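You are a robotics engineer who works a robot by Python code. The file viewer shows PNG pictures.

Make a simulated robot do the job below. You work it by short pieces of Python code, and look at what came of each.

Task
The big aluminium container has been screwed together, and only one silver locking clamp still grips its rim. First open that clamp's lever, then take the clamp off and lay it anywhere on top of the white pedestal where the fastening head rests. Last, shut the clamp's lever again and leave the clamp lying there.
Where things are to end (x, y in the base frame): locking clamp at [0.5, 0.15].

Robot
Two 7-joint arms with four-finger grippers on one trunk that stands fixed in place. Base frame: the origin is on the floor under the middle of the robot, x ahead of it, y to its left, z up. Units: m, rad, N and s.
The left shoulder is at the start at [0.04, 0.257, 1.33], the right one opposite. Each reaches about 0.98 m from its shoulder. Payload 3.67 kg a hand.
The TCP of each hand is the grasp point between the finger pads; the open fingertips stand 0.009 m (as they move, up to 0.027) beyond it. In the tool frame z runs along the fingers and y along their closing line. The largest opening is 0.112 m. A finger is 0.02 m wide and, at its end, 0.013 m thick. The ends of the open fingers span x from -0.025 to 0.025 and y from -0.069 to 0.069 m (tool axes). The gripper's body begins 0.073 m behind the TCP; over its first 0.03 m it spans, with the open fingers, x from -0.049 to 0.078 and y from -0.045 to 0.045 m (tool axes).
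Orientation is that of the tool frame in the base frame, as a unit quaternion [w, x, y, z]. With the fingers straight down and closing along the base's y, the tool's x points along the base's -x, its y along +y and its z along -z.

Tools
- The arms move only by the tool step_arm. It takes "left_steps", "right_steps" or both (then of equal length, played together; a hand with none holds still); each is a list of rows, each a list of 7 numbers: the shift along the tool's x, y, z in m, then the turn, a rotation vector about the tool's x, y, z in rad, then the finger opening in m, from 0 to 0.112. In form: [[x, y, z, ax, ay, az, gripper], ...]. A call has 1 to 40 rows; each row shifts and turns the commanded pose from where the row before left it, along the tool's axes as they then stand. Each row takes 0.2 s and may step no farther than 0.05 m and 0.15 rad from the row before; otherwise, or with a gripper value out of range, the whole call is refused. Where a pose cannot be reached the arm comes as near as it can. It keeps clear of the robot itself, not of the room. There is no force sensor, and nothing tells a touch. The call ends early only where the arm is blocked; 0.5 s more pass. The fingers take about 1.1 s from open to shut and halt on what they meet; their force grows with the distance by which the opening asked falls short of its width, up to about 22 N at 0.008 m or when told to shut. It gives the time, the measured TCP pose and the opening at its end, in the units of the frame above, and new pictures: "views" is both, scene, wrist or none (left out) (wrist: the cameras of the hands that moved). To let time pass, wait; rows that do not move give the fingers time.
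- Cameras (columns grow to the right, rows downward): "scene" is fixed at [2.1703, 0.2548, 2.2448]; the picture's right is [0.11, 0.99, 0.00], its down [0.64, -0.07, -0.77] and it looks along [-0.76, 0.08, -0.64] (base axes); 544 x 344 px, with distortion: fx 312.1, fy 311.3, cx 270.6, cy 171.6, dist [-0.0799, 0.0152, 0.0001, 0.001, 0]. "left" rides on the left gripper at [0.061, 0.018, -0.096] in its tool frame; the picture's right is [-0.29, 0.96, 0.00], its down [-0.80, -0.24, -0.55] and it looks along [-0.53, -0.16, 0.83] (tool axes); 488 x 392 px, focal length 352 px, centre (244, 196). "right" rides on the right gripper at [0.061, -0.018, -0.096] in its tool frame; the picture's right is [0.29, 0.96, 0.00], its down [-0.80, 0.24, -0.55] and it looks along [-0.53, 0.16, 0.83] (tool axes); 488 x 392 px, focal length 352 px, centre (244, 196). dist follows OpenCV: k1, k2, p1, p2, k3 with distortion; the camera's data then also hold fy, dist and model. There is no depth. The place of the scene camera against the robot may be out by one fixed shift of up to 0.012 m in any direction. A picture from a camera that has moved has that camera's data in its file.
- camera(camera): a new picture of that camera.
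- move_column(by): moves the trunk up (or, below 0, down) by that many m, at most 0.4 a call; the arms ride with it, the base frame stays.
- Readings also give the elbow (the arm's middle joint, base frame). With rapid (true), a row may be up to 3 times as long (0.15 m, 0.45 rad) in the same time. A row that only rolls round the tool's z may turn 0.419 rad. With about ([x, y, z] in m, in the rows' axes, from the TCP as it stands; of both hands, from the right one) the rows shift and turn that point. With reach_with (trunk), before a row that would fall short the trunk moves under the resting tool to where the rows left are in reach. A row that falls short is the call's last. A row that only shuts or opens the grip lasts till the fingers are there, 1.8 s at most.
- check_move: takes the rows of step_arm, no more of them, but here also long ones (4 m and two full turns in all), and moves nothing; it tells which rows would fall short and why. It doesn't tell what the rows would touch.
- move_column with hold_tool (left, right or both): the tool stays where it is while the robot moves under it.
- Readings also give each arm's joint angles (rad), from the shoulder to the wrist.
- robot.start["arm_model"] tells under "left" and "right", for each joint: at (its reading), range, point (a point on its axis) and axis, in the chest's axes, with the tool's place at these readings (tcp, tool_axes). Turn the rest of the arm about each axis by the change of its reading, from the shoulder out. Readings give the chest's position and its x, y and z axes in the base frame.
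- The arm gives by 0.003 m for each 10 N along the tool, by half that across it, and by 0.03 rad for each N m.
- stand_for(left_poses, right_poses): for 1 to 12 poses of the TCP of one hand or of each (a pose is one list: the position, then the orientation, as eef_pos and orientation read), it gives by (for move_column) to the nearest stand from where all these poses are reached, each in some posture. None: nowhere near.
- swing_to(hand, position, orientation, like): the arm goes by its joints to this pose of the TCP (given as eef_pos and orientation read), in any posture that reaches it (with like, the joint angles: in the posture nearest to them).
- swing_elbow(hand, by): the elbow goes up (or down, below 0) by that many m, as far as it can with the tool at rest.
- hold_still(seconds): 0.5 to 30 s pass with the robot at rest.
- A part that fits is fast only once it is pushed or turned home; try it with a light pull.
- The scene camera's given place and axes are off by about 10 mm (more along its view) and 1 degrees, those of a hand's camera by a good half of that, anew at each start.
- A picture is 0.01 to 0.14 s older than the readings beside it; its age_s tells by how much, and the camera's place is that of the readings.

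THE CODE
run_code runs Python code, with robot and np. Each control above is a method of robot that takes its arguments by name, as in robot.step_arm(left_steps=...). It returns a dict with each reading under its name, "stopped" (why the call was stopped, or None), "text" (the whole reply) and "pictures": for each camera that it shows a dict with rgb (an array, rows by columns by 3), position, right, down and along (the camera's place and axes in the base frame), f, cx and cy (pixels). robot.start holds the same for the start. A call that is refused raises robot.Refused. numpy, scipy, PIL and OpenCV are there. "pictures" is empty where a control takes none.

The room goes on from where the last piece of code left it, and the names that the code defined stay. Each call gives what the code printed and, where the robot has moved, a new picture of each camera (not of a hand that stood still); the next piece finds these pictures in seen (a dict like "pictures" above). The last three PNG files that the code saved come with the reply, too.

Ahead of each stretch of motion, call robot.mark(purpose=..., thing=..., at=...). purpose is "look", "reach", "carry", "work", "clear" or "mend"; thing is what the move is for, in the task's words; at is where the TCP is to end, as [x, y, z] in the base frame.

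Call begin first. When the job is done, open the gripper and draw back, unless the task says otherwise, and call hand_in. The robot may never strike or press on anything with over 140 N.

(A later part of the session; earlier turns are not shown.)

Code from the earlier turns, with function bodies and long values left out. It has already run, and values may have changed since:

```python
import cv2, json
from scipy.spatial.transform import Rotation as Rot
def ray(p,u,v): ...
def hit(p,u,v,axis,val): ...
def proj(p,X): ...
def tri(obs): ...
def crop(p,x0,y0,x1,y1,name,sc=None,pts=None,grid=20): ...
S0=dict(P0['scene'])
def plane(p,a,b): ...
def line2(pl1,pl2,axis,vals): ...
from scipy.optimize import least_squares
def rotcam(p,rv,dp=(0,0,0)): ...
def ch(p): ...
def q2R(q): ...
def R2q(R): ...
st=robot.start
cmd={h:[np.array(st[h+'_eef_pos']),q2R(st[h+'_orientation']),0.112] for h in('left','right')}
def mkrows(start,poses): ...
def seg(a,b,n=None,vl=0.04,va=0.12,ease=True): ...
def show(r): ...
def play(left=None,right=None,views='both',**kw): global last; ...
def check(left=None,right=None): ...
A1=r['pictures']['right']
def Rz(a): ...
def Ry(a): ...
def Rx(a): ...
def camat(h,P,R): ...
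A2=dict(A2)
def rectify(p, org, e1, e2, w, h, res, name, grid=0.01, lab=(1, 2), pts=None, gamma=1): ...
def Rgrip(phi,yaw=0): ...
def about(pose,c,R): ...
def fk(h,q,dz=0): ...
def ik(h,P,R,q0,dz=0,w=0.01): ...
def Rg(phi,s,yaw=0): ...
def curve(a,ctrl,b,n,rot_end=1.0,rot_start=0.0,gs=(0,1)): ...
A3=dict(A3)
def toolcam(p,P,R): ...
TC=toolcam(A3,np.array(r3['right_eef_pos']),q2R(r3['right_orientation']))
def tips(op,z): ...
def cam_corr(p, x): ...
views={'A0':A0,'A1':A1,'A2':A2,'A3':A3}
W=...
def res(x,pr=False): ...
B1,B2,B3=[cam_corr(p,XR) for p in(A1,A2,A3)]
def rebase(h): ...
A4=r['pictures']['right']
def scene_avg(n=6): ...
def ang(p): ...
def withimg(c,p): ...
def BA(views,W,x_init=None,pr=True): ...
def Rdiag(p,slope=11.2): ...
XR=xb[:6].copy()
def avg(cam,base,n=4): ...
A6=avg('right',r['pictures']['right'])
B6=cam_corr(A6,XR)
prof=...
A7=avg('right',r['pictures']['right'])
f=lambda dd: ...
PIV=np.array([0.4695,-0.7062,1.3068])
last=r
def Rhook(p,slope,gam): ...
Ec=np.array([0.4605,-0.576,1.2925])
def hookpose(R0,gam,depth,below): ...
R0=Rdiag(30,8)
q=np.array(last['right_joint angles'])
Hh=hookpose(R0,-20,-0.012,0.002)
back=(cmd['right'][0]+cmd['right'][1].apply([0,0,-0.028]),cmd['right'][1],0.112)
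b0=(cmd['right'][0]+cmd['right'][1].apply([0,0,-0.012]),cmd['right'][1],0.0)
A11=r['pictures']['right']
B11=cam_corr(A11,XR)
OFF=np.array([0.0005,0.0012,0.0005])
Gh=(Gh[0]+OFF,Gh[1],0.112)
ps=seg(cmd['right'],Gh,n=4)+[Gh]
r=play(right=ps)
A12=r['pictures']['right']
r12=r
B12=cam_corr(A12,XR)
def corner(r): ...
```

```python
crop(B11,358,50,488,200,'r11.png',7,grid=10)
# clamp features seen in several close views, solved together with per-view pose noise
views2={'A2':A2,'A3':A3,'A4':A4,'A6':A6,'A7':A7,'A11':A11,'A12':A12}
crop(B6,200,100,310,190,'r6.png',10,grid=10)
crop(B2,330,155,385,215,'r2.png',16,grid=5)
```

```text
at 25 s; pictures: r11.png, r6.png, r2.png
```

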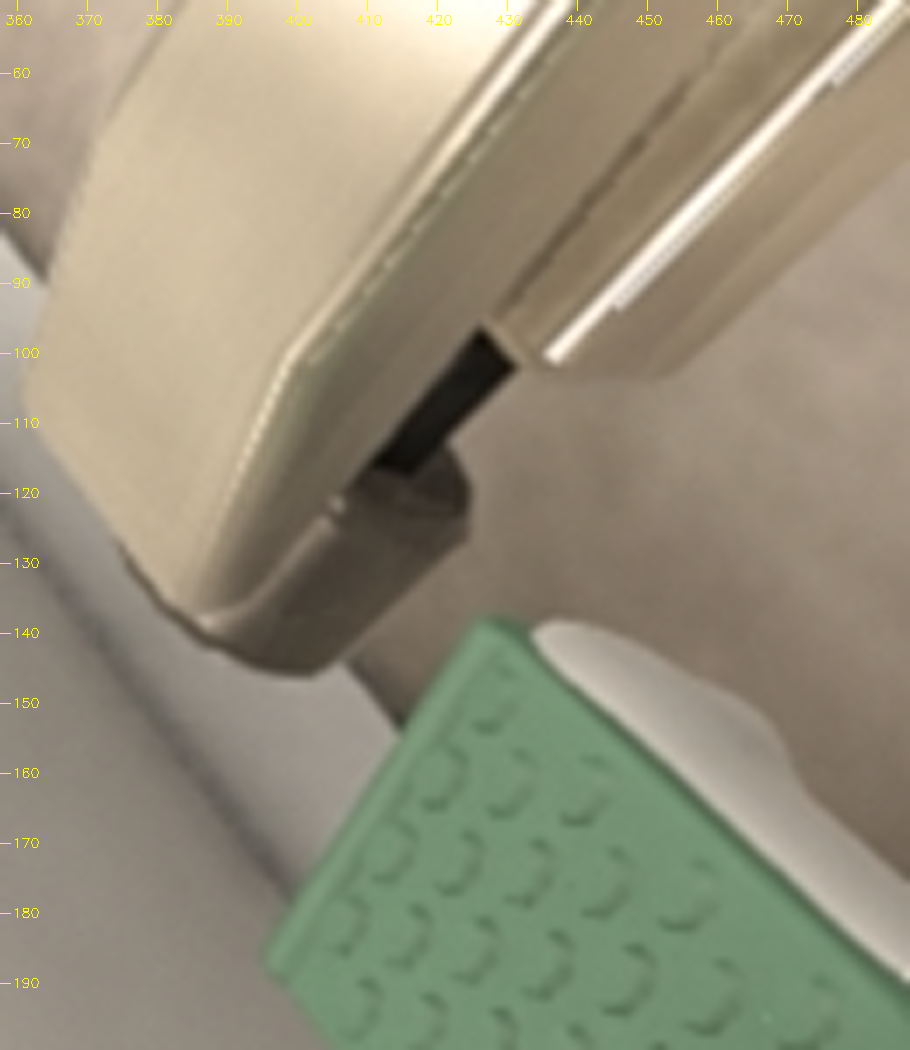

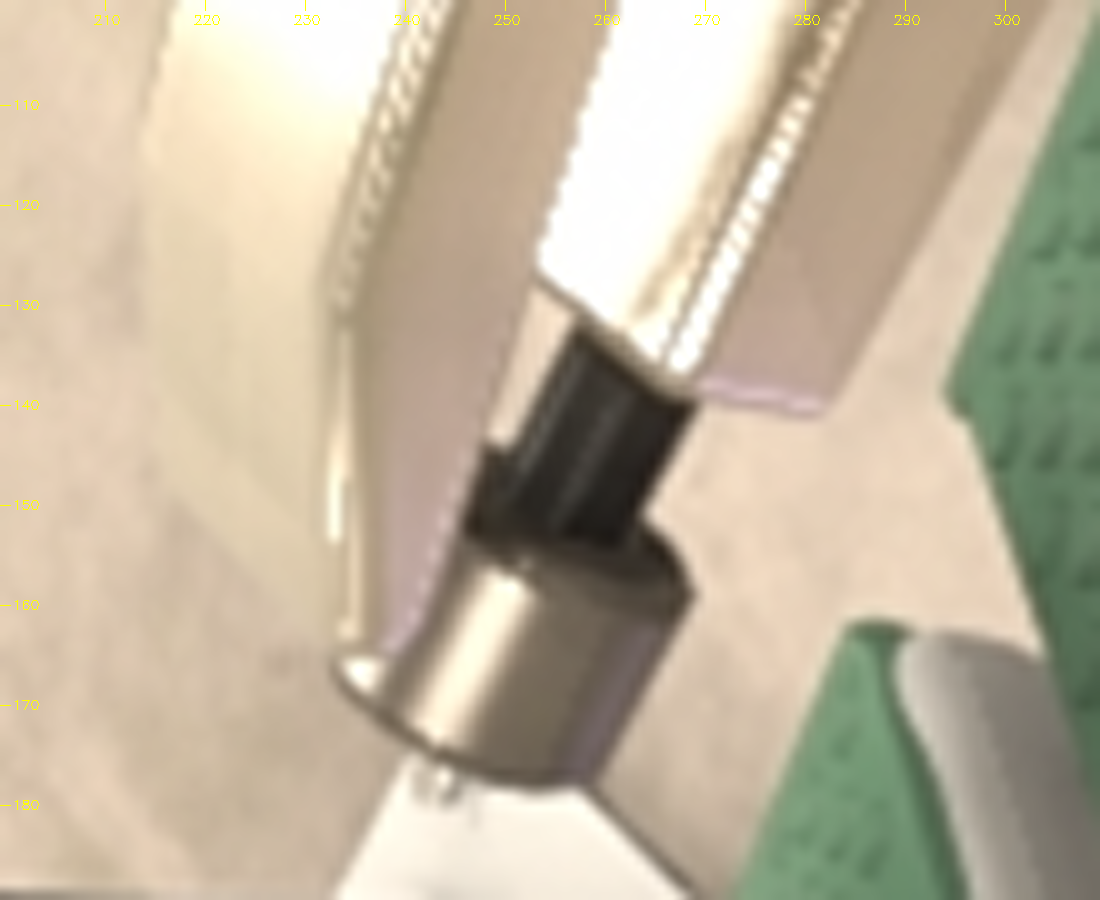

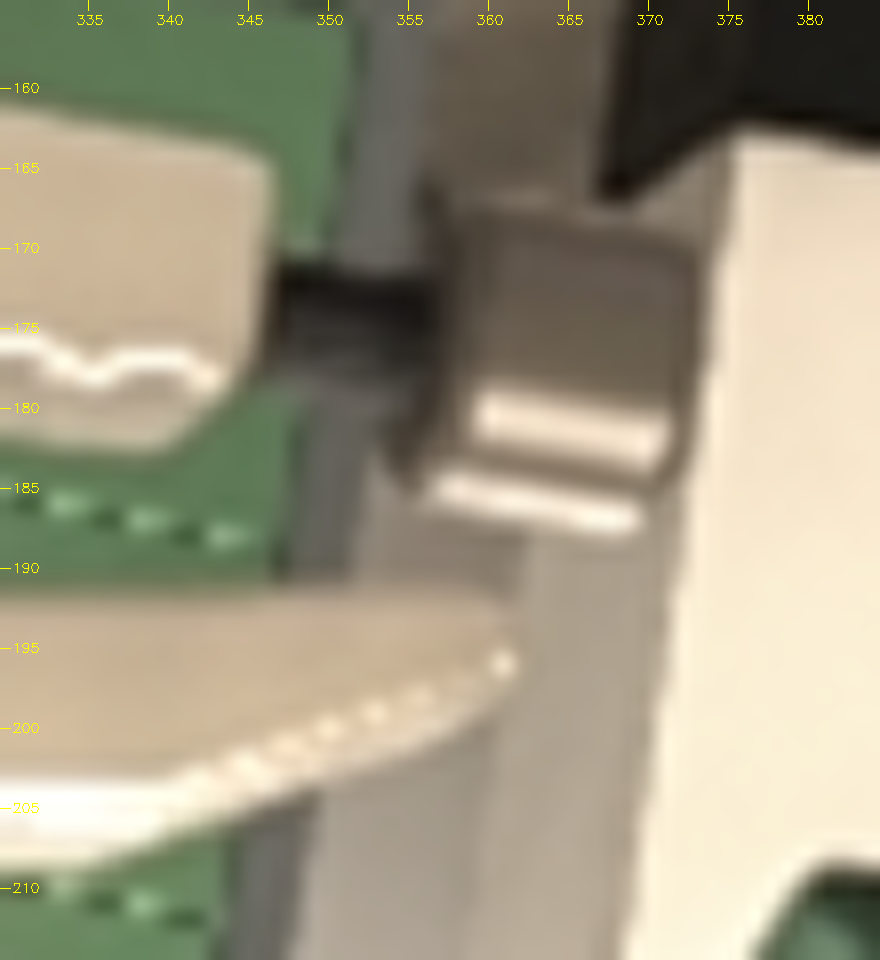

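```python
views.update(A6=A6,A11=A11,A12=A12)
W.update({'tailb':{'A2':(360.5,192),'A6':(238.5,165),'A11':(388,138),'A12':(391,163.5)},
'tail':{'A2':(361.3,196),'A3':(215,197),'A4':(226,254),'A6':(234.5,163.5),'A11':(384,135),'A12':(386.5,161)},
'brk':{'A2':(339,204.5),'A6':(233.5,128),'A11':(398.5,101),'A12':(401,128)},
'ht':{'A2':(343,178),'A6':(267.5,137),'A11':(436,101),'A12':(442,123.5)},
'hb':{'A1':(175,201),'A2':(346,164.5),'A6':(282,141),'A11':(453,103.5),'A12':(456,125)},
'tailf':{'A3':(182,188),'A11':(361,108),'A12':(359.5,128)}})
W['bolt2'].update({'A6':(243.5,178.5),'A11':(325.5,59.5),'A12':(320.5,61)})
W['knob'].update({'A6':(252.5,163.5)})
xb,cams,pts=BA(views,W)
XR=xb[:6].copy();TCc=cam_corr(TC,XR)
# finger corner: on the tool plane x=0.025
tc=hit(TCc,419,137.5,0,0.025);t0=hit(TCc,427,137.5,0,0.025);print('tip in tool',tc,t0)
def tool2world(c,X):
    M=np.array([c['right'],c['down'],c['along']]).T;Mt=np.array([TCc['right'],TCc['down'],TCc['along']]).T
    return c['position']+M@Mt.T@(np.array(X)-TCc['position'])
for X in (tc,tc+[0,0.005,0.0015],tc+[0,0.013,-0.002],tc+[-0.02,0,0],tc+[-0.02,0.005,0.0015]): print(tool2world(cams['A12'],X))
```

```text
[[-0.1, -0.3], [-0.3, -0.5], [-0.1, 0.9], [-0.0, -0.4], [-0.7, -0.1], [-0.7, 0.7], [-0.5, 0.2], [-0.4, -0.2]] [[0.3, -0.7], [0.1, -0.1], [0.0, -0.5], [1.0, -2.3], [0.2, 0.3], [-0.4, 1.3], [-0.3, 0.8], [-0.2, 1.5]]
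bolt [0.4004 0.1023 0.0158] [[0.1, 0.3], [0.2, -0.1], [0.0, -0.4]]
pc [0.3421 0.0489 0.0131] [[-0.0, -0.0], [-0.0, 0.0]]
bolt2 [1.5484 0.0991 0.021 ] [[0.1, 0.2], [0.2, 0.0], [0.1, -0.5], [0.8, 0.4], [-0.6, -0.0]]
pc2 [ 1.6014  0.0582 -0.0083] [[-0.0, -0.0], [0.0, 0.0]]
pin [0.4667 0.1852 0.0047] [[0.1, -0.5], [-0.8, 0.1], [-0.1, 0.8]]
knob [ 0.4663 -0.5616  1.2764] [[0.1, -0.6], [-0.4, -0.3], [-0.4, 0.2]]
hb [ 0.4608 -0.5795  1.2705] [[0.7, 0.1], [-0.3, 0.0], [0.4, -0.4], [-1.4, 0.4], [1.2, -0.2]]
kink [ 0.4615 -0.6504  1.3063] [[-0.5, 0.7], [0.5, -0.6], [0.3, 0.1], [0.3, -0.2], [-0.5, 0.1]]
tail [ 0.4607 -0.5635  1.2941] [[-0.3, -0.1], [0.1, -1.1], [-0.1, 0.1], [0.3, -0.1], [0.1, 0.6], [-0.8, 0.1]]
kinkf [ 0.4781 -0.65    1.3061] [[-0.4, -0.3], [-0.2, 0.2], [0.5, 0.0]]
tie [-0.2303 -0.8126 -0.0841] [[-0.0, 0.0], [0.0, -0.0]]
tailb [ 0.4597 -0.5633  1.2921] [[1.4, 1.3], [0.4, 0.1], [0.7, -0.3], [-0.3, -0.4]]
brk [ 0.4606 -0.58    1.305 ] [[-0.2, 0.3], [-0.6, 1.0], [-0.0, -0.1], [0.5, -0.4]]
ht [ 0.4611 -0.5801  1.2818] [[-0.2, -0.5], [0.3, -1.0], [0.3, 0.3], [-0.7, 0.4]]
tailf [ 0.4785 -0.5611  1.29  ] [[-0.2, 1.1], [0.2, -1.1], [0.3, 0.5]]
[-0.0141  0.004   0.0066  0.      0.0059  0.0033  0.0255  0.023   0.0088
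  0.0251  0.0567 -0.0003] [0.0022 0.0017 0.0021 0.0003 0.0005 0.001  0.0009 0.0003 0.0006 0.0002
 0.0005 0.0003] 31.333384597662455
{'A0': array([-0.0001,  0.0001,  0.    ]), 'A1': array([0.0002, 0.0001, 0.0002]), 'A2': array([-0.0001,  0.0011,  0.0002]), 'A3': array([ 0.0007, -0.0002,  0.0002]), 'A4': array([-0.0004,  0.0001,  0.0005]), 'A5': array([-0.0004,  0.0006, -0.    ]), 'A6': array([-0.0004, -0.0011, -0.0006]), 'A11': array([ 0.0009,  0.0002, -0.0005]), 'A12': array([-0.0004, -0.0008, -0.0001])}
tip in tool [0.025  0.0531 0.0066] [0.025  0.0573 0.0092]
[ 0.4596 -0.576   1.2913]
[ 0.4582 -0.5761  1.2863]
[ 0.4512 -0.5779  1.2814]
[ 0.454  -0.5568  1.2923]
[ 0.4526 -0.5569  1.2873]
at 25 s; pictures: none, as the robot has not moved
```

```python
def hp(depth,below,gam=-20,R=None):
    p=hookpose(R0 if R is None else R,gam,depth,below);return (p[0]+OFF,p[1],0.112)
ps=[hp(0.003,0.0025),hp(-0.003,0.004),hp(-0.002,0.008),hp(0.003,0.008),hp(0.009,0.008),hp(0.009,0.008)]
robot.mark(purpose='mend',thing="locking clamp's lever",at=ps[-1][0].tolist())
r=play(right=ps)
A13=r['pictures']['right'];r13=r
B13=cam_corr(A13,XR)
crop(B13,358,50,488,200,'r.png',7,pts=proj(B13,np.array([[0.461,y,z] for y,z in prof])),grid=10)
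print(corner(r),R0.inv().apply(corner(r)-Ec))
```

```text
left [ 0.3531 -0.0031  1.5058] [-0.001  0.     1.     0.001] open 0.112 err [ 0.0005  0.0007 -0.0021] [0. 0. 0.]
   j [2.211, 0.351, -1.248, 1.614, -0.876, 2.011, -1.614] elbow [0.3063, 0.3479, 1.543]
right [ 0.475  -0.549   1.3364] [-0.407  0.695 -0.524  0.277] open 0.1119 err [-0.0033 -0.0008  0.0007] [-0.003 -0.003  0.002]
   j [2.655, -0.073, 1.993, 2.042, 1.588, 1.422, -0.503] elbow [0.2161, -0.2614, 1.6373]
t 26.8 stopped None chest [0.0053, -0.0007, 1.3288]
[ 0.4613 -0.5771  1.2824] [-0.0003  0.0084  0.0058]
at 27 s; pictures: scene, right, r.png
```

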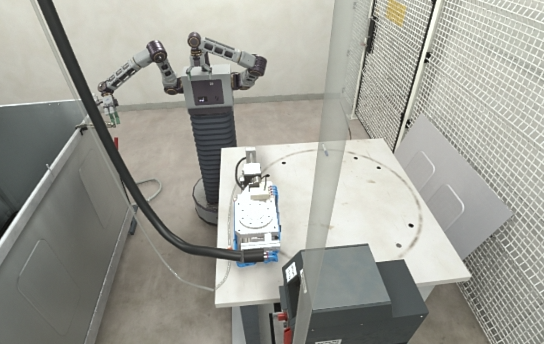

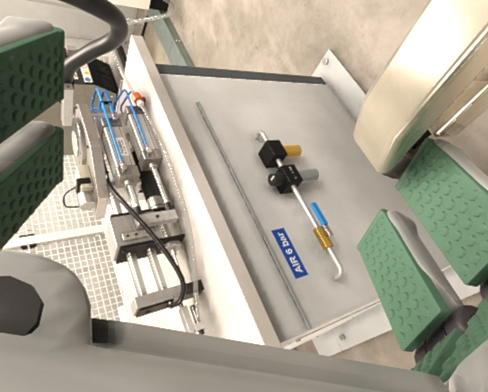

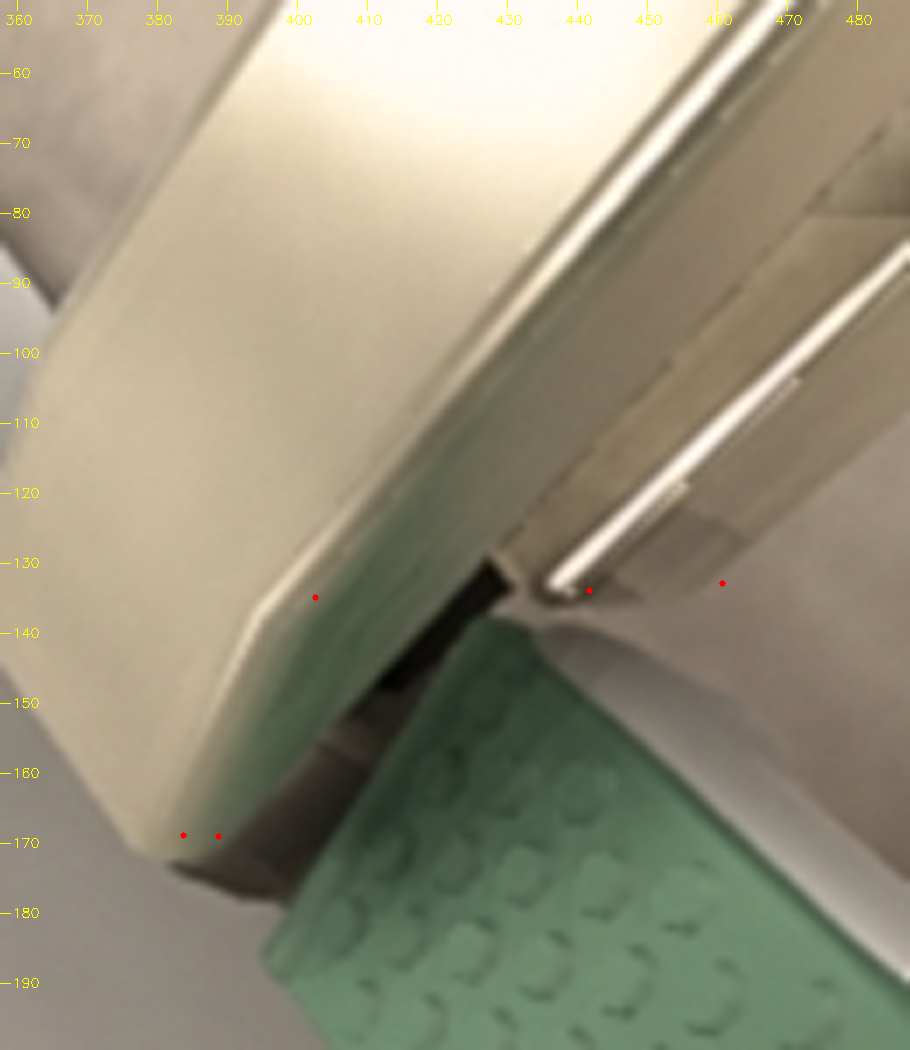

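```python
def fitcam(B,obs,sig=0.002):
    f=lambda x:np.r_[np.concatenate([proj(rotcam(B,x[:3],x[3:]),pts[n])[0]-uv for n,uv in obs.items()]),x[:3]/0.002,x[3:]/sig]
    s=least_squares(f,np.zeros(6),x_scale=0.001);print('fit',s.x,s.fun[:-6].round(1));return rotcam(B,s.x[:3],s.x[3:])
c13=fitcam(B13,{'tailb':(382,171.5),'tail':(377.5,169),'brk':(394.5,137),'ht':(436.5,133.5),'hb':(454,134.5),'bolt2':(325.5,61.5)})
tc=np.array([0.025,0.0573,0.0092])
for X in (tc,tc+[0,0.005,0.0015],tc+[0,0.013,-0.002],tc+[-0.02,0,0],tc+[-0.02,0.005,0.0015]): w=tool2world(c13,X);print(w,R0.inv().apply(w-Ec))
```

```text
fit [-0.0001  0.0001  0.0009 -0.0009 -0.0013 -0.0013] [ 1.4  0.6  0.7  0.9 -1.1 -0.4 -0.  -0.5 -0.6 -0.5 -0.1  0.3]
[ 0.4626 -0.5765  1.2805] [-0.0012  0.0093  0.0077]
[ 0.4613 -0.5766  1.2755] [-0.0017  0.0143  0.0091]
[ 0.4544 -0.5785  1.2704] [-0.0006  0.0223  0.0058]
[ 0.4567 -0.5574  1.2814] [-0.02    0.0092  0.0009]
[ 0.4554 -0.5575  1.2763] [-0.0205  0.0142  0.0023]
at 27 s; pictures: none, as the robot has not moved
```

```python
ps=[hp(0.009,0.005),hp(0.0093,0.002),hp(0.0096,-0.001),hp(0.010,-0.003),hp(0.010,-0.003)]
robot.mark(purpose='work',thing="locking clamp's lever",at=hp(0.010,-0.02)[0].tolist())
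r=play(right=ps)
A14=r['pictures']['right'];r14=r
B14=cam_corr(A14,XR)
crop(B14,338,20,488,200,'r.png',6,pts=proj(B14,np.array([pts[n] for n in('tailb','tail','brk','ht','hb')])),grid=10)
print(corner(r),R0.inv().apply(corner(r)-Ec))
```

```text
left [ 0.3517 -0.0049  1.5079] [-0.001  0.     1.     0.001] open 0.112 err [-0.0009 -0.0011  0.    ] [0. 0. 0.]
   j [2.211, 0.353, -1.248, 1.614, -0.876, 2.011, -1.616] elbow [0.3063, 0.3479, 1.543]
right [ 0.4809 -0.5497  1.3401] [-0.407  0.691 -0.532  0.272] open 0.1119 err [-0.0038 -0.0028 -0.0046] [-0.009 -0.001  0.021]
   j [2.653, -0.084, 1.997, 2.03, 1.587, 1.417, -0.463] elbow [0.2171, -0.255, 1.6347]
t 28.0 stopped None chest [0.0031, -0.0031, 1.3287]
[ 0.4663 -0.577   1.2859] [0.     0.0029 0.0084]
at 28 s; pictures: scene, right, r.png
```

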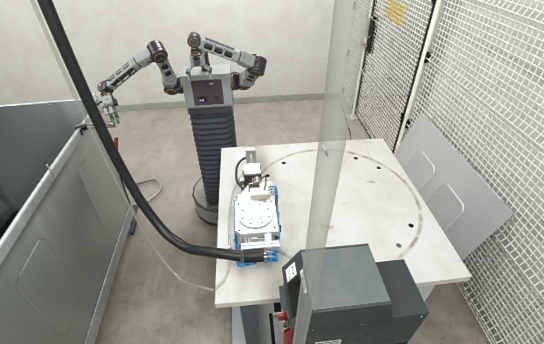

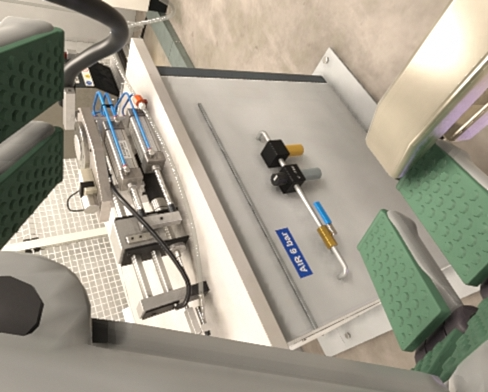

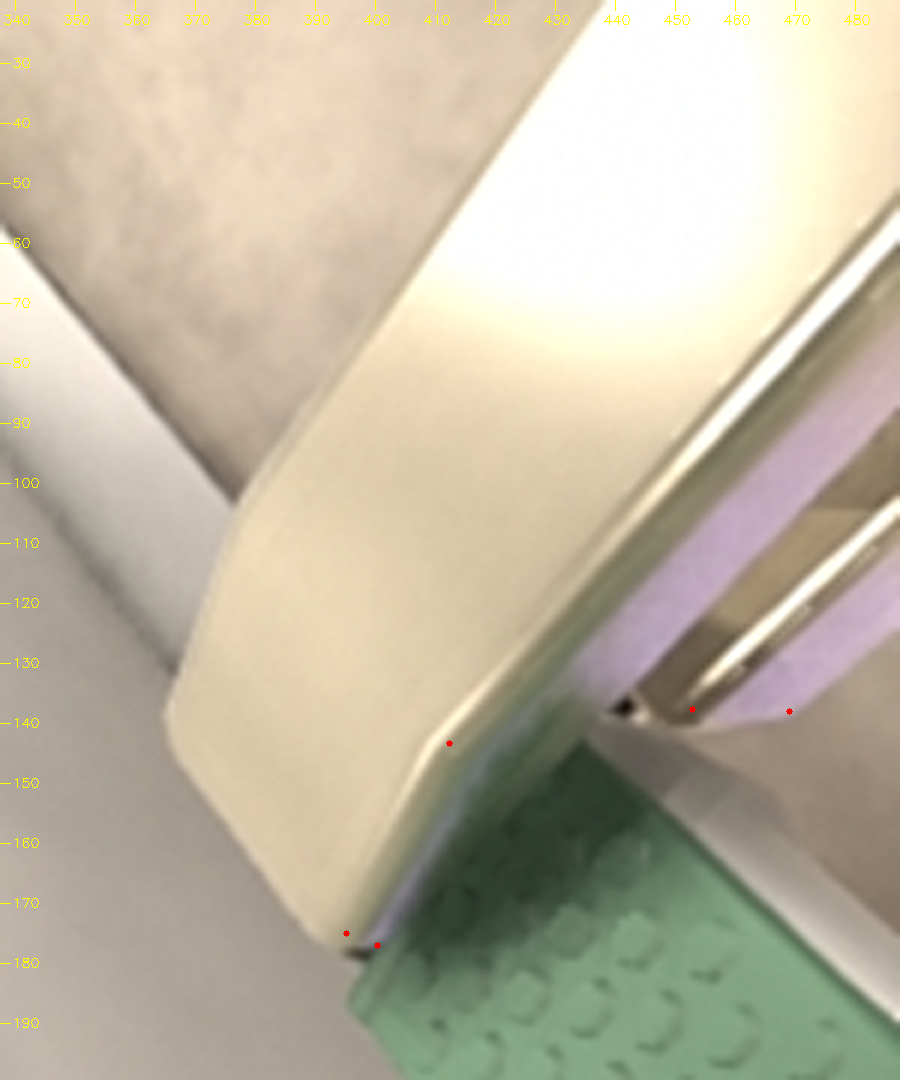

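```python
ps=[hp(0.0102,-0.005),hp(0.0105,-0.007),hp(0.0105,-0.007),hp(0.0105,-0.007)]
r=play(right=ps)
A15=r['pictures']['right'];r15=r
B15=cam_corr(A15,XR)
crop(B15,338,20,488,200,'r.png',6,pts=proj(B15,np.array([pts[n] for n in('tailb','tail','brk','ht','hb')])),grid=10)
print(corner(r),R0.inv().apply(corner(r)-Ec))
```

```text
left [ 0.3525 -0.0064  1.5078] [-0.001  0.     1.     0.002] open 0.112 err [-0.0001 -0.0026 -0.0001] [-0.002  0.    -0.   ]
   j [2.21, 0.354, -1.248, 1.614, -0.878, 2.011, -1.616] elbow [0.3066, 0.3477, 1.5441]
right [ 0.4792 -0.5491  1.3398] [-0.405  0.691 -0.536  0.269] open 0.1119 err [-0.0079 -0.0026 -0.008 ] [-0.017  0.     0.028]
   j [2.651, -0.091, 1.998, 2.028, 1.583, 1.414, -0.449] elbow [0.217, -0.2537, 1.6362]
t 29.1 stopped None chest [0.0029, -0.0027, 1.3298]
[ 0.464  -0.5762  1.2856] [-0.0008  0.0042  0.0064]
at 29 s; pictures: scene, r.png
```

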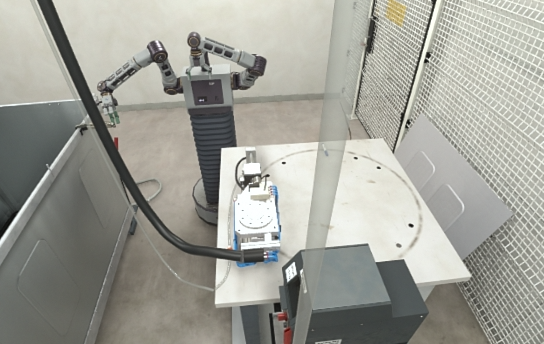

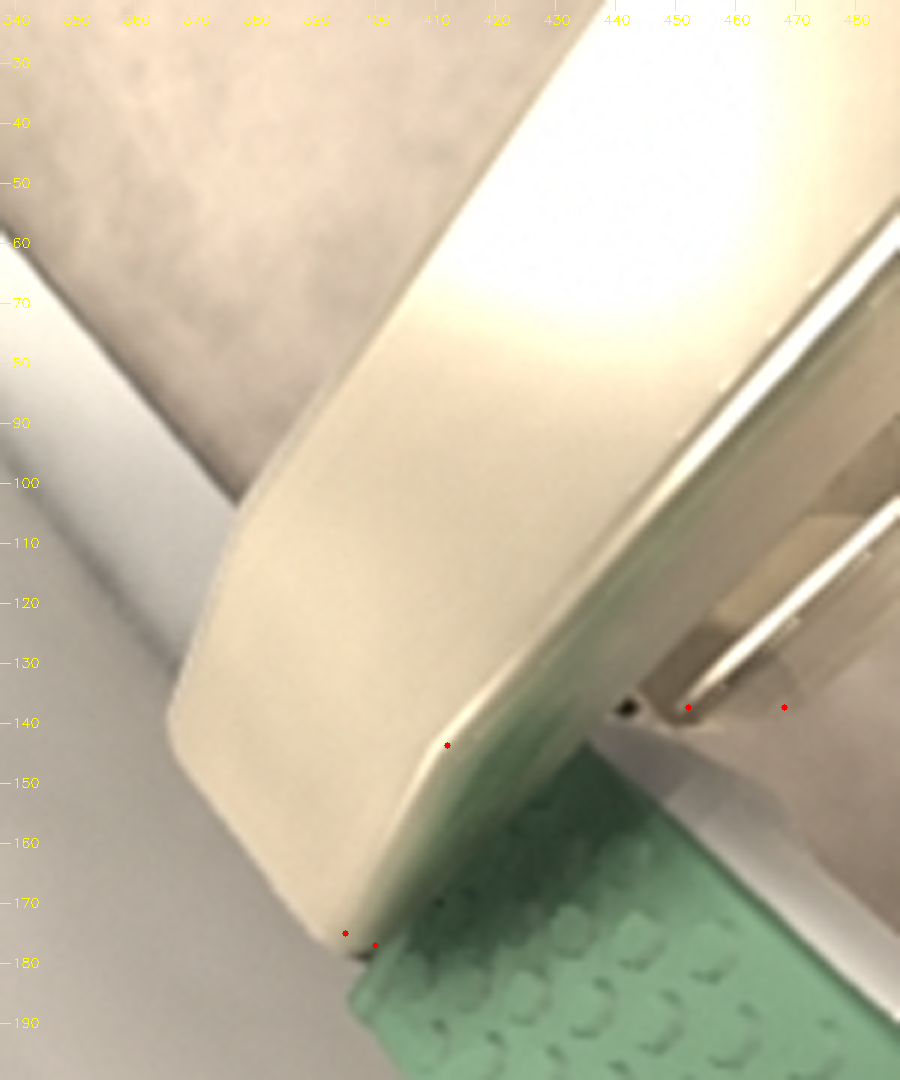

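```python
def shift(h,d,g=None): return (cmd[h][0]+np.array(d),cmd[h][1],cmd[h][2] if g is None else g)
ps=[shift('right',[0,0,z]) for z in(0.0015,0.003,0.004,0.004,0.004)]
r=play(right=ps)
A16=r['pictures']['right'];r16=r
B16=cam_corr(A16,XR)
crop(B16,338,20,488,200,'r.png',6,pts=proj(B16,np.array([pts[n] for n in('tailb','tail','brk','ht','hb')])),grid=10)
print(corner(r),R0.inv().apply(corner(r)-Ec))
```

```text
left [ 0.3514 -0.006   1.5077] [-0.001  0.     1.     0.002] open 0.112 err [-0.0012 -0.0022 -0.0002] [-0.002  0.    -0.   ]
   j [2.211, 0.356, -1.246, 1.616, -0.876, 2.011, -1.616] elbow [0.3066, 0.3477, 1.5441]
right [ 0.4793 -0.5494  1.3403] [-0.407  0.688 -0.537  0.269] open 0.1119 err [-0.0078 -0.0029 -0.0115] [-0.013  0.001  0.034]
   j [2.655, -0.093, 1.997, 2.032, 1.583, 1.415, -0.445] elbow [0.2168, -0.2519, 1.6363]
t 30.2 stopped None chest [0.0031, -0.0049, 1.3291]
[ 0.4641 -0.5761  1.2859] [-0.0008  0.0038  0.0064]
at 30 s; pictures: scene, r.png
```

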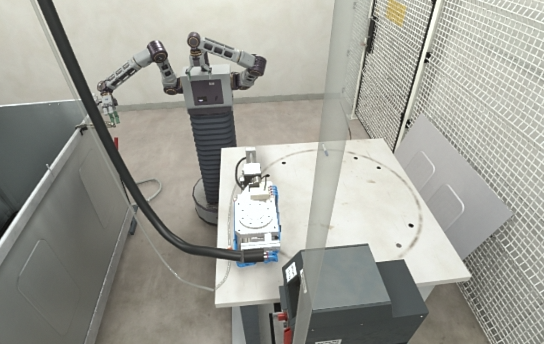

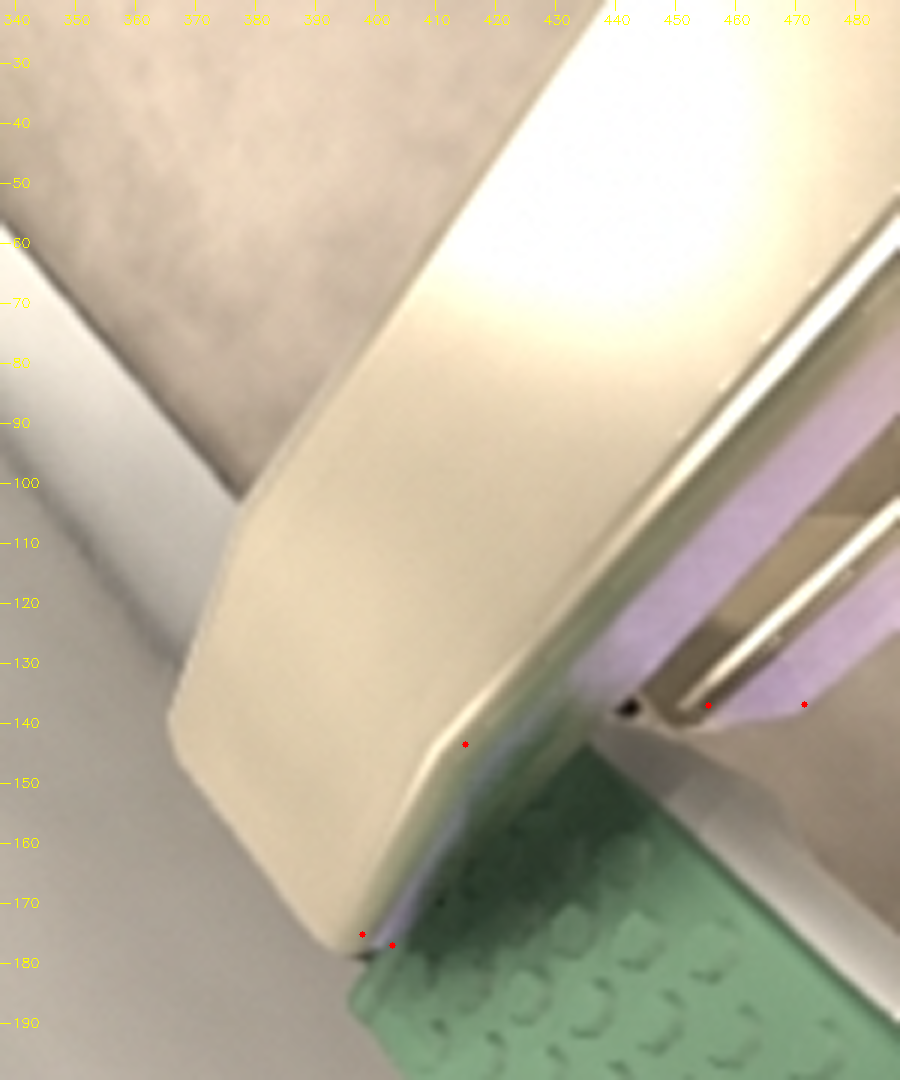

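```python
print(r16['text'])
def jac(h,q,ptool):
    P,R,_=fk(h,q);X=P+R.apply(ptool);J=np.zeros((6,7));Jt=np.zeros((6,7))
    for i in range(7):
        dq=np.array(q,float);dq[i]+=1e-5;P2,R2,_=fk(h,dq)
        w=(R2*R.inv()).as_rotvec()/1e-5
        J[:,i]=np.r_[(P2+R2.apply(ptool)-X)/1e-5,w];Jt[:,i]=np.r_[(P2-P)/1e-5,R.inv().apply(w)]
    return J,Jt,R
base=np.array([-0.0005,-0.0014,-0.0006,-0.002,0,-0.001])
data=[([2.618,-0.246,1.927,2.222,1.745,1.176,-0.534],[0.02,0,0.027],[-0.0072,0.0014,-0.0004,-0.008,0.004,0.]),
(r12['right_joint angles'],[0.025,0.055,0.009],[-0.0074,0.0005,0.0003,-0.023,0.009,0.016]),
(r14['right_joint angles'],[0.02,0.0565,0.005],[-0.0038,-0.0028,-0.0046,-0.009,-0.001,0.021]),
(r15['right_joint angles'],[0.02,0.0565,0.005],[-0.0079,-0.0026,-0.008,-0.017,0,0.028]),
(r16['right_joint angles'],[0.02,0.0565,0.005],[-0.0078,-0.0029,-0.0115,-0.013,0.001,0.034])]
Js=[jac('right',q,p) for q,p,_ in data]
nom=[jac(h,st[h+'_joint angles'],[0,0,0]) for h in('left','right')]+[jac('right',[1.5,0.2,1.0,1.5,1.0,1.3,0.3],[0,0,0])]
def Cm(x): return np.diag(np.exp([x[0],x[0],x[1],x[1],x[2],x[2],x[3]]))
def resid(x,pr=False):
    C=Cm(x);out=[]
    for i,((J,Jt,R),(_,_,e)) in enumerate(zip(Js,data)):
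        F=x[4+3*i:7+3*i];dd=Jt@C@J[:3].T@F;out.append((dd-(np.array(e)-base))/np.array([.001]*3+[.003]*3))
        if pr: print('F',F.round(1),np.linalg.norm(F).round(1),out[-1].round(1))
    a=[]
    for J,Jt,R in nom:
        M=Jt@C@Jt.T;Rm=R.as_matrix();T=Rm.T@M[:3,:3]@Rm;a.append([T[2,2],(T[0,0]+T[1,1])/2,M[5,5],M[3,3],M[4,4]])
    a=np.array(a)
    if pr: print(a*[1e3,1e3,1,1,1],1/np.diag(C))
    out.append([np.log(a[:,0].mean()/3e-4)/0.2,np.log(a[:,1].mean()/1.5e-4)/0.5]);out.append((x[:4]-np.log([1/800,1/600,1/300,1/100]))/2)
    return np.concatenate(out)
s=least_squares(resid,np.r_[np.log([1/800,1/600,1/300,1/100]),-np.ones(15)*10]);resid(s.x,True);print(s.cost)
for a,b,nm in((A14,A16,'14-16'),):
    for box in((360,120,420,180),(440,110,488,145),(396,160,470,230),(250,130,330,200)):
        x0,y0,x1,y1=box;g=lambda p:cv2.cvtColor(p['rgb'],cv2.COLOR_RGB2GRAY)[y0:y1,x0:x1].astype(np.float32)
        print(box,cv2.findTransformECC(g(a),g(b),np.eye(2,3,dtype=np.float32),cv2.MOTION_TRANSLATION)[1][:,2])
```

```text
time_s: 30.2
left_eef_pos: [0.3514, -0.006, 1.5077]
left_orientation: [-0.001, 0.0, 1.0, 0.002]
left_opening: 0.112
left_joint angles: [2.211, 0.356, -1.246, 1.616, -0.876, 2.011, -1.616]
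left_elbow: [0.3066, 0.3477, 1.5441]
right_eef_pos: [0.4793, -0.5494, 1.3403]
right_orientation: [-0.407, 0.688, -0.537, 0.269]
right_opening: 0.1119
right_joint angles: [2.655, -0.093, 1.997, 2.032, 1.583, 1.415, -0.445]
right_elbow: [0.2168, -0.2519, 1.6363]
right joints allow a turn about the tool's z of: [3.316, -2.443]
trunk travel left (down, up): [-0.45, 0.064]
chest position: [0.0031, -0.0049, 1.3291]
chest axes: [[1.0, -0.0002, -0.0028], [0.0002, 1.0, 0.0039], [0.0028, -0.0039, 1.0]]
F [-47.   29.7  18.6] 58.6 [ 0.9 -1.5 -0.1  1.8 -1.8  2.4]
F [-37.8   9.2  12.2] 40.8 [ 0.8 -3.5 -2.1  5.4 -2.1  1.1]
F [-24.1   6.2   0.2] 24.9 [-1.3  1.  -0.1 -0.3  0.1 -1.1]
F [-35.1   6.2  -3.8] 35.9 [ 0.  -0.  -0.1  0.3  0.   0.1]
F [-34.4   5.   -9.8] 36.2 [-0.6  0.3  0.9 -2.2 -0.5 -0.7]
[[0.2524 0.2257 0.0114 0.0033 0.0027]
 [0.2154 0.1885 0.011  0.0033 0.0031]
 [0.3709 0.3488 0.0113 0.0028 0.0033]] [1148.3558 1148.3558  926.5317  926.5317  525.1863  525.1863  103.5505]
39.68850657898855
(360, 120, 420, 180) [0.8594 0.7447]
(440, 110, 488, 145) [ 0.5661 -0.0202]
(396, 160, 470, 230) [0.4425 0.1799]
(250, 130, 330, 200) [ 0.399  -0.7593]
at 30 s; pictures: none, as the robot has not moved
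```

```python
def chestrot(r): return Rot.from_matrix(np.array(r['chest axes']).T).as_rotvec()
for nm in ('st','r3','r6','r7','r8','r9','r11','r12','r13','r14','r15','r16'):
    rr=globals()[nm];print(nm,(chestrot(rr)*1e3).round(2),rr['chest position'],rr['right_joint angles'])
```

```text
st [1.2 3.1 0. ] [0.0037, -0.0021, 1.329] [2.382, -0.066, 0.941, 1.927, 0.565, 1.737, 0.911]
r3 [1.  4.4 0. ] [0.005, -0.0017, 1.3295] [1.998, -0.307, 1.442, 1.611, 1.108, 1.595, 0.187]
r6 [1.  3.5 0. ] [0.0044, -0.0022, 1.3289] [2.646, -0.269, 1.89, 2.269, 1.731, 1.176, -0.609]
r7 [ 1.8  2.9 -0.4] [0.0032, -0.0018, 1.3288] [2.602, -0.248, 1.946, 2.243, 1.801, 1.15, -0.611]
r8 [ 2.6  3.5 -0.1] [0.0053, -0.0037, 1.3282] [2.606, -0.246, 1.944, 2.243, 1.792, 1.155, -0.6]
r9 [ 3.2   2.8  -0.55] [0.0045, -0.0043, 1.329] [2.615, -0.251, 1.925, 2.227, 1.731, 1.173, -0.529]
r11 [ 1.2  3.7 -0. ] [0.0046, -0.0024, 1.3285] [2.69, -0.093, 1.963, 2.061, 1.552, 1.442, -0.492]
r12 [ 0.5  1.  -0.4] [0.0007, -0.0005, 1.3287] [2.653, -0.089, 1.991, 2.035, 1.576, 1.412, -0.464]
r13 [ 0.9  3.6 -0.1] [0.0053, -0.0007, 1.3288] [2.655, -0.073, 1.993, 2.042, 1.588, 1.422, -0.503]
r14 [ 2.   2.6 -0.5] [0.0031, -0.0031, 1.3287] [2.653, -0.084, 1.997, 2.03, 1.587, 1.417, -0.463]
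r15 [ 2.9  2.2 -0.2] [0.0029, -0.0027, 1.3298] [2.651, -0.091, 1.998, 2.028, 1.583, 1.414, -0.449]
r16 [ 3.9  2.8 -0.2] [0.0031, -0.0049, 1.3291] [2.655, -0.093, 1.997, 2.032, 1.583, 1.415, -0.445]
at 30 s; pictures: none, as the robot has not moved
```

```python
crop(A2,160,135,310,215,'a.png',10,grid=10)
g=dict(A2);g['rgb']=(255*(A2['rgb']/255.)**0.5).astype(np.uint8)
crop(g,75,75,215,200,'b.png',9,grid=10)
crop(A1,30,160,210,250,'c.png',8,grid=10)
```

```text
at 30 s; pictures: a.png, b.png, c.png
```

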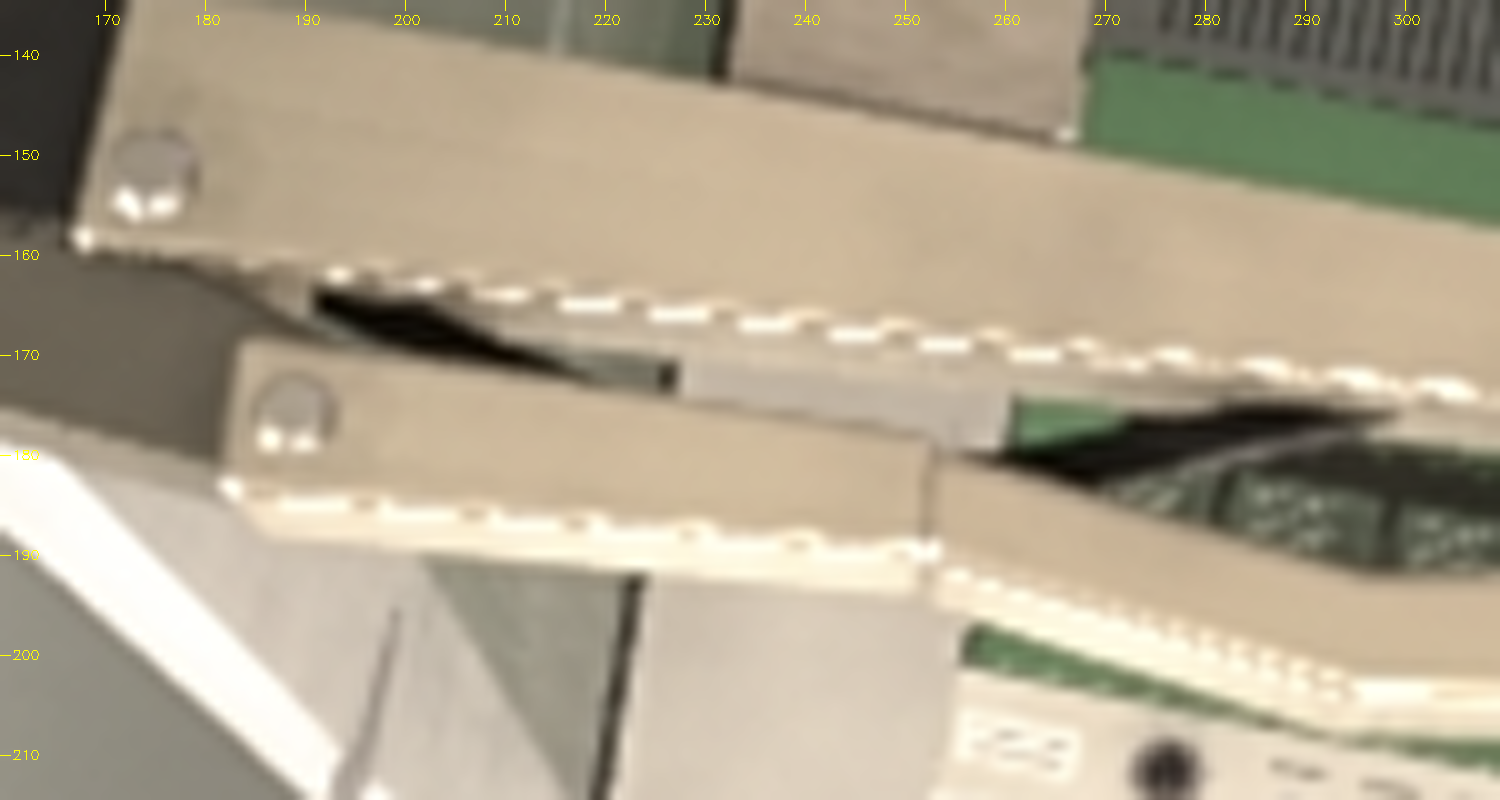

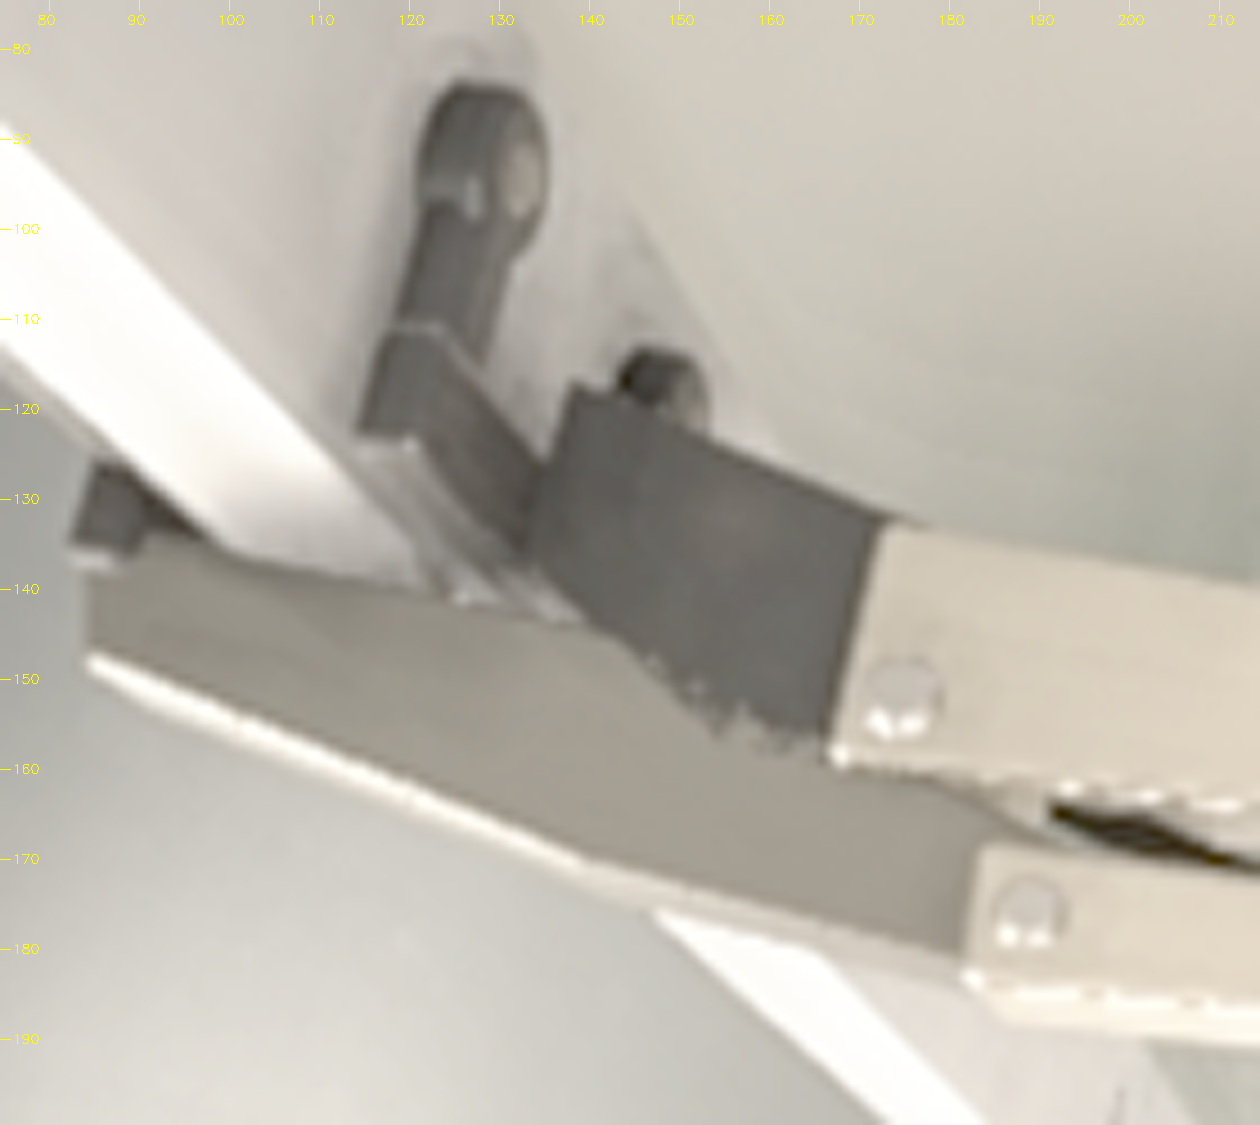

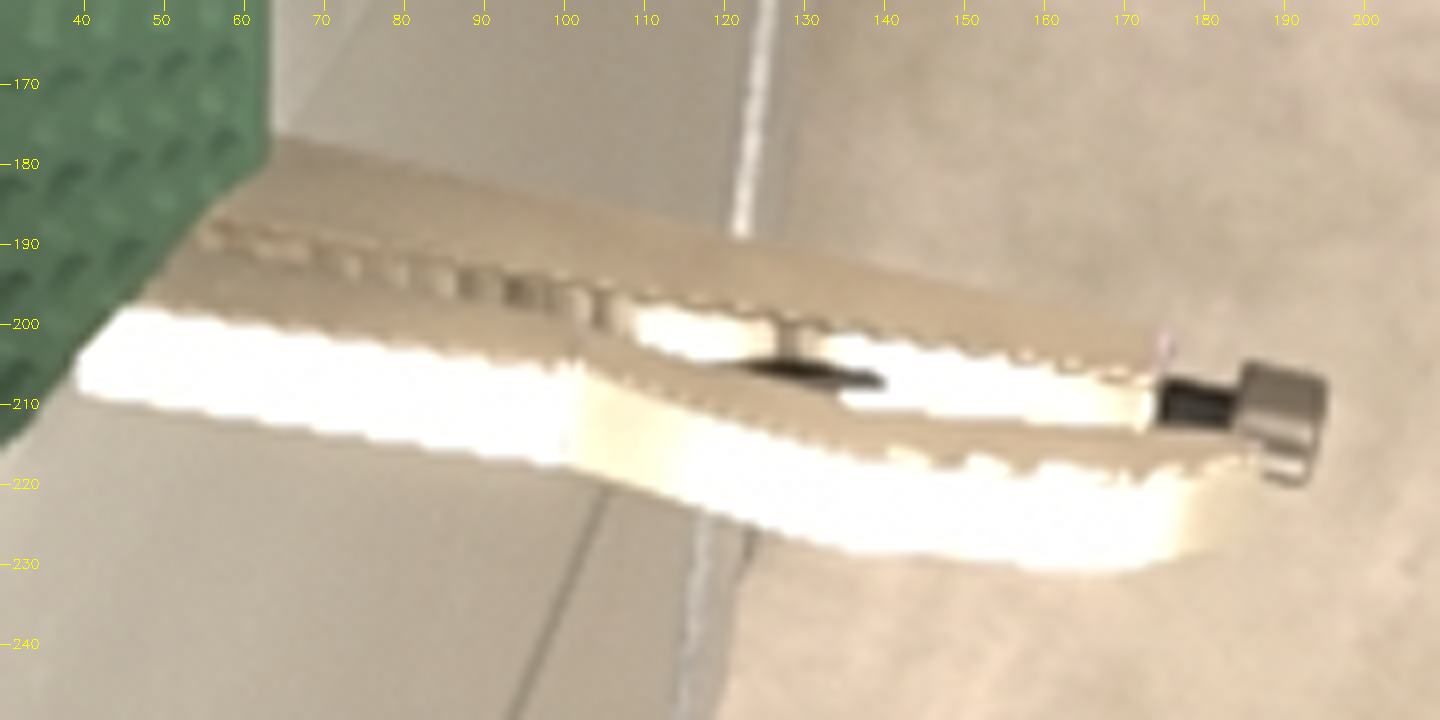

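```python
ps=[shift('right',[0,0,z]) for z in(0.00125,0.0025,0.00375,0.005,0.005,0.005)]
r=play(right=ps)
A17=r['pictures']['right'];r17=r
B17=cam_corr(A17,XR)
crop(B17,338,20,488,200,'r.png',6,pts=proj(B17,np.array([pts[n] for n in('tailb','tail','brk','ht','hb')])),grid=10)
print(corner(r),R0.inv().apply(corner(r)-Ec),chestrot(r)*1e3)
```

```text
left [0.3525 0.     1.5063] [-0.002  0.     1.    -0.002] open 0.112 err [-0.0001  0.0038 -0.0016] [0.006 0.002 0.   ]
   j [2.21, 0.354, -1.248, 1.616, -0.878, 2.009, -1.614] elbow [0.3066, 0.3477, 1.5441]
right [ 0.4891 -0.5426  1.3576] [-0.406  0.696 -0.523  0.278] open 0.1119 err [0.002  0.0039 0.0008] [-0.003 -0.002 -0.002]
   j [2.662, -0.101, 1.993, 2.009, 1.585, 1.426, -0.44] elbow [0.2127, -0.2453, 1.6356]
t 31.9 stopped None chest [0.0044, 0.0003, 1.329]
[ 0.4755 -0.5709  1.3037] [-0.0035 -0.0177  0.0071] [-0.7  3.9  1.5]
at 32 s; pictures: scene, right, left, r.png
```

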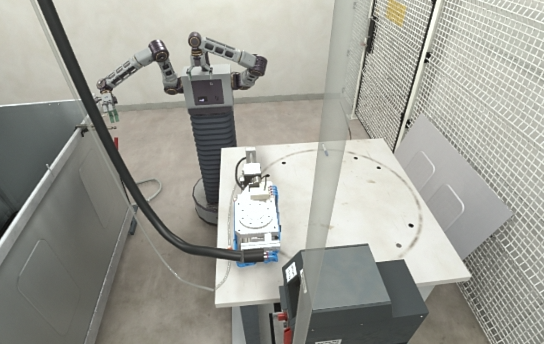

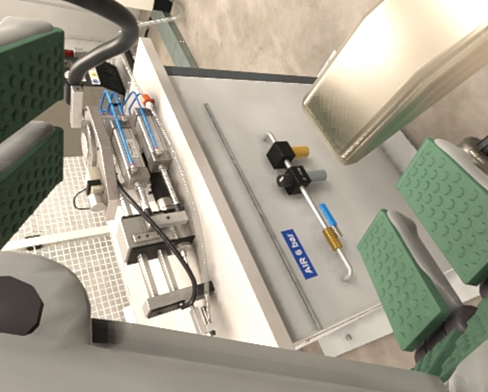

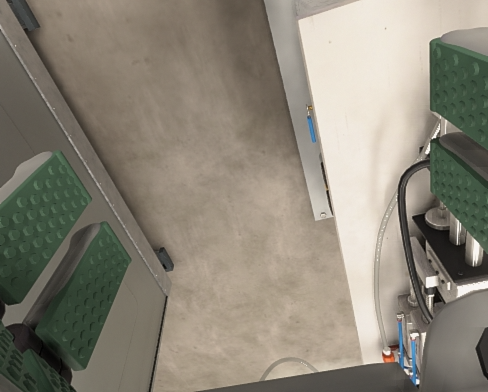

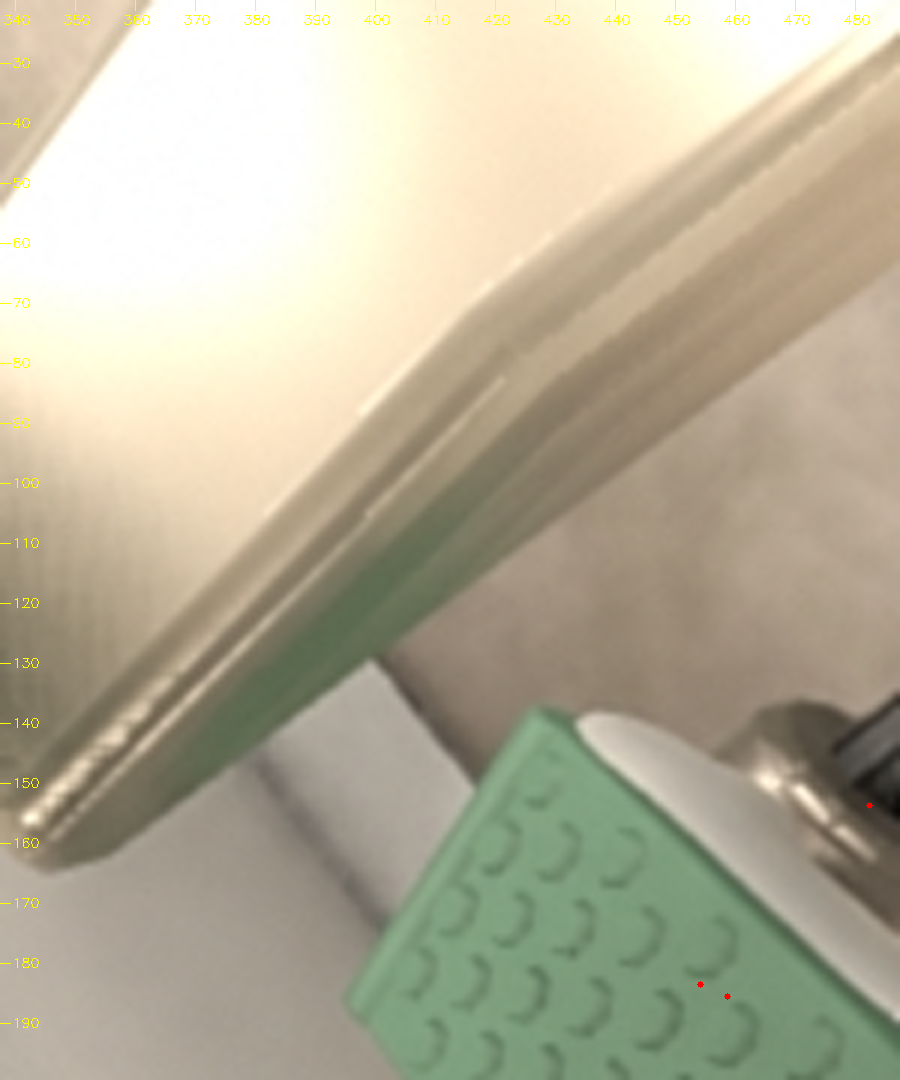

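```python
r=robot.hold_still(seconds=1.0);last=r;show(r);r18=r
A18=robot.camera(camera='right')['pictures']['right'];B18=cam_corr(A18,XR)
crop(B18,244,0,488,240,'r.png',5,grid=10)
SA18=scene_avg()
crop(np.hstack([S0['rgb'][95:145,65:125],SA18['rgb'][95:145,65:125]]),0,0,120,50,'s.png',12,grid=0)
```

```text
left [ 0.3541 -0.0059  1.506 ] [-0.001  0.001  1.     0.   ] open 0.112 err [ 0.0015 -0.0021 -0.0019] [ 0.002 -0.     0.002]
   j [2.211, 0.349, -1.248, 1.613, -0.876, 2.011, -1.614] elbow [0.3085, 0.3475, 1.5424]
right [ 0.4863 -0.5479  1.3561] [-0.407  0.695 -0.524  0.278] open 0.1119 err [-0.0008 -0.0014 -0.0007] [-0.002 -0.001  0.001]
   j [2.662, -0.098, 1.99, 2.009, 1.583, 1.428, -0.447] elbow [0.2162, -0.2506, 1.6386]
t 32.9 stopped None chest [0.0054, -0.0028, 1.33]
at 33 s; pictures: scene, right, left, r.png, s.png
```

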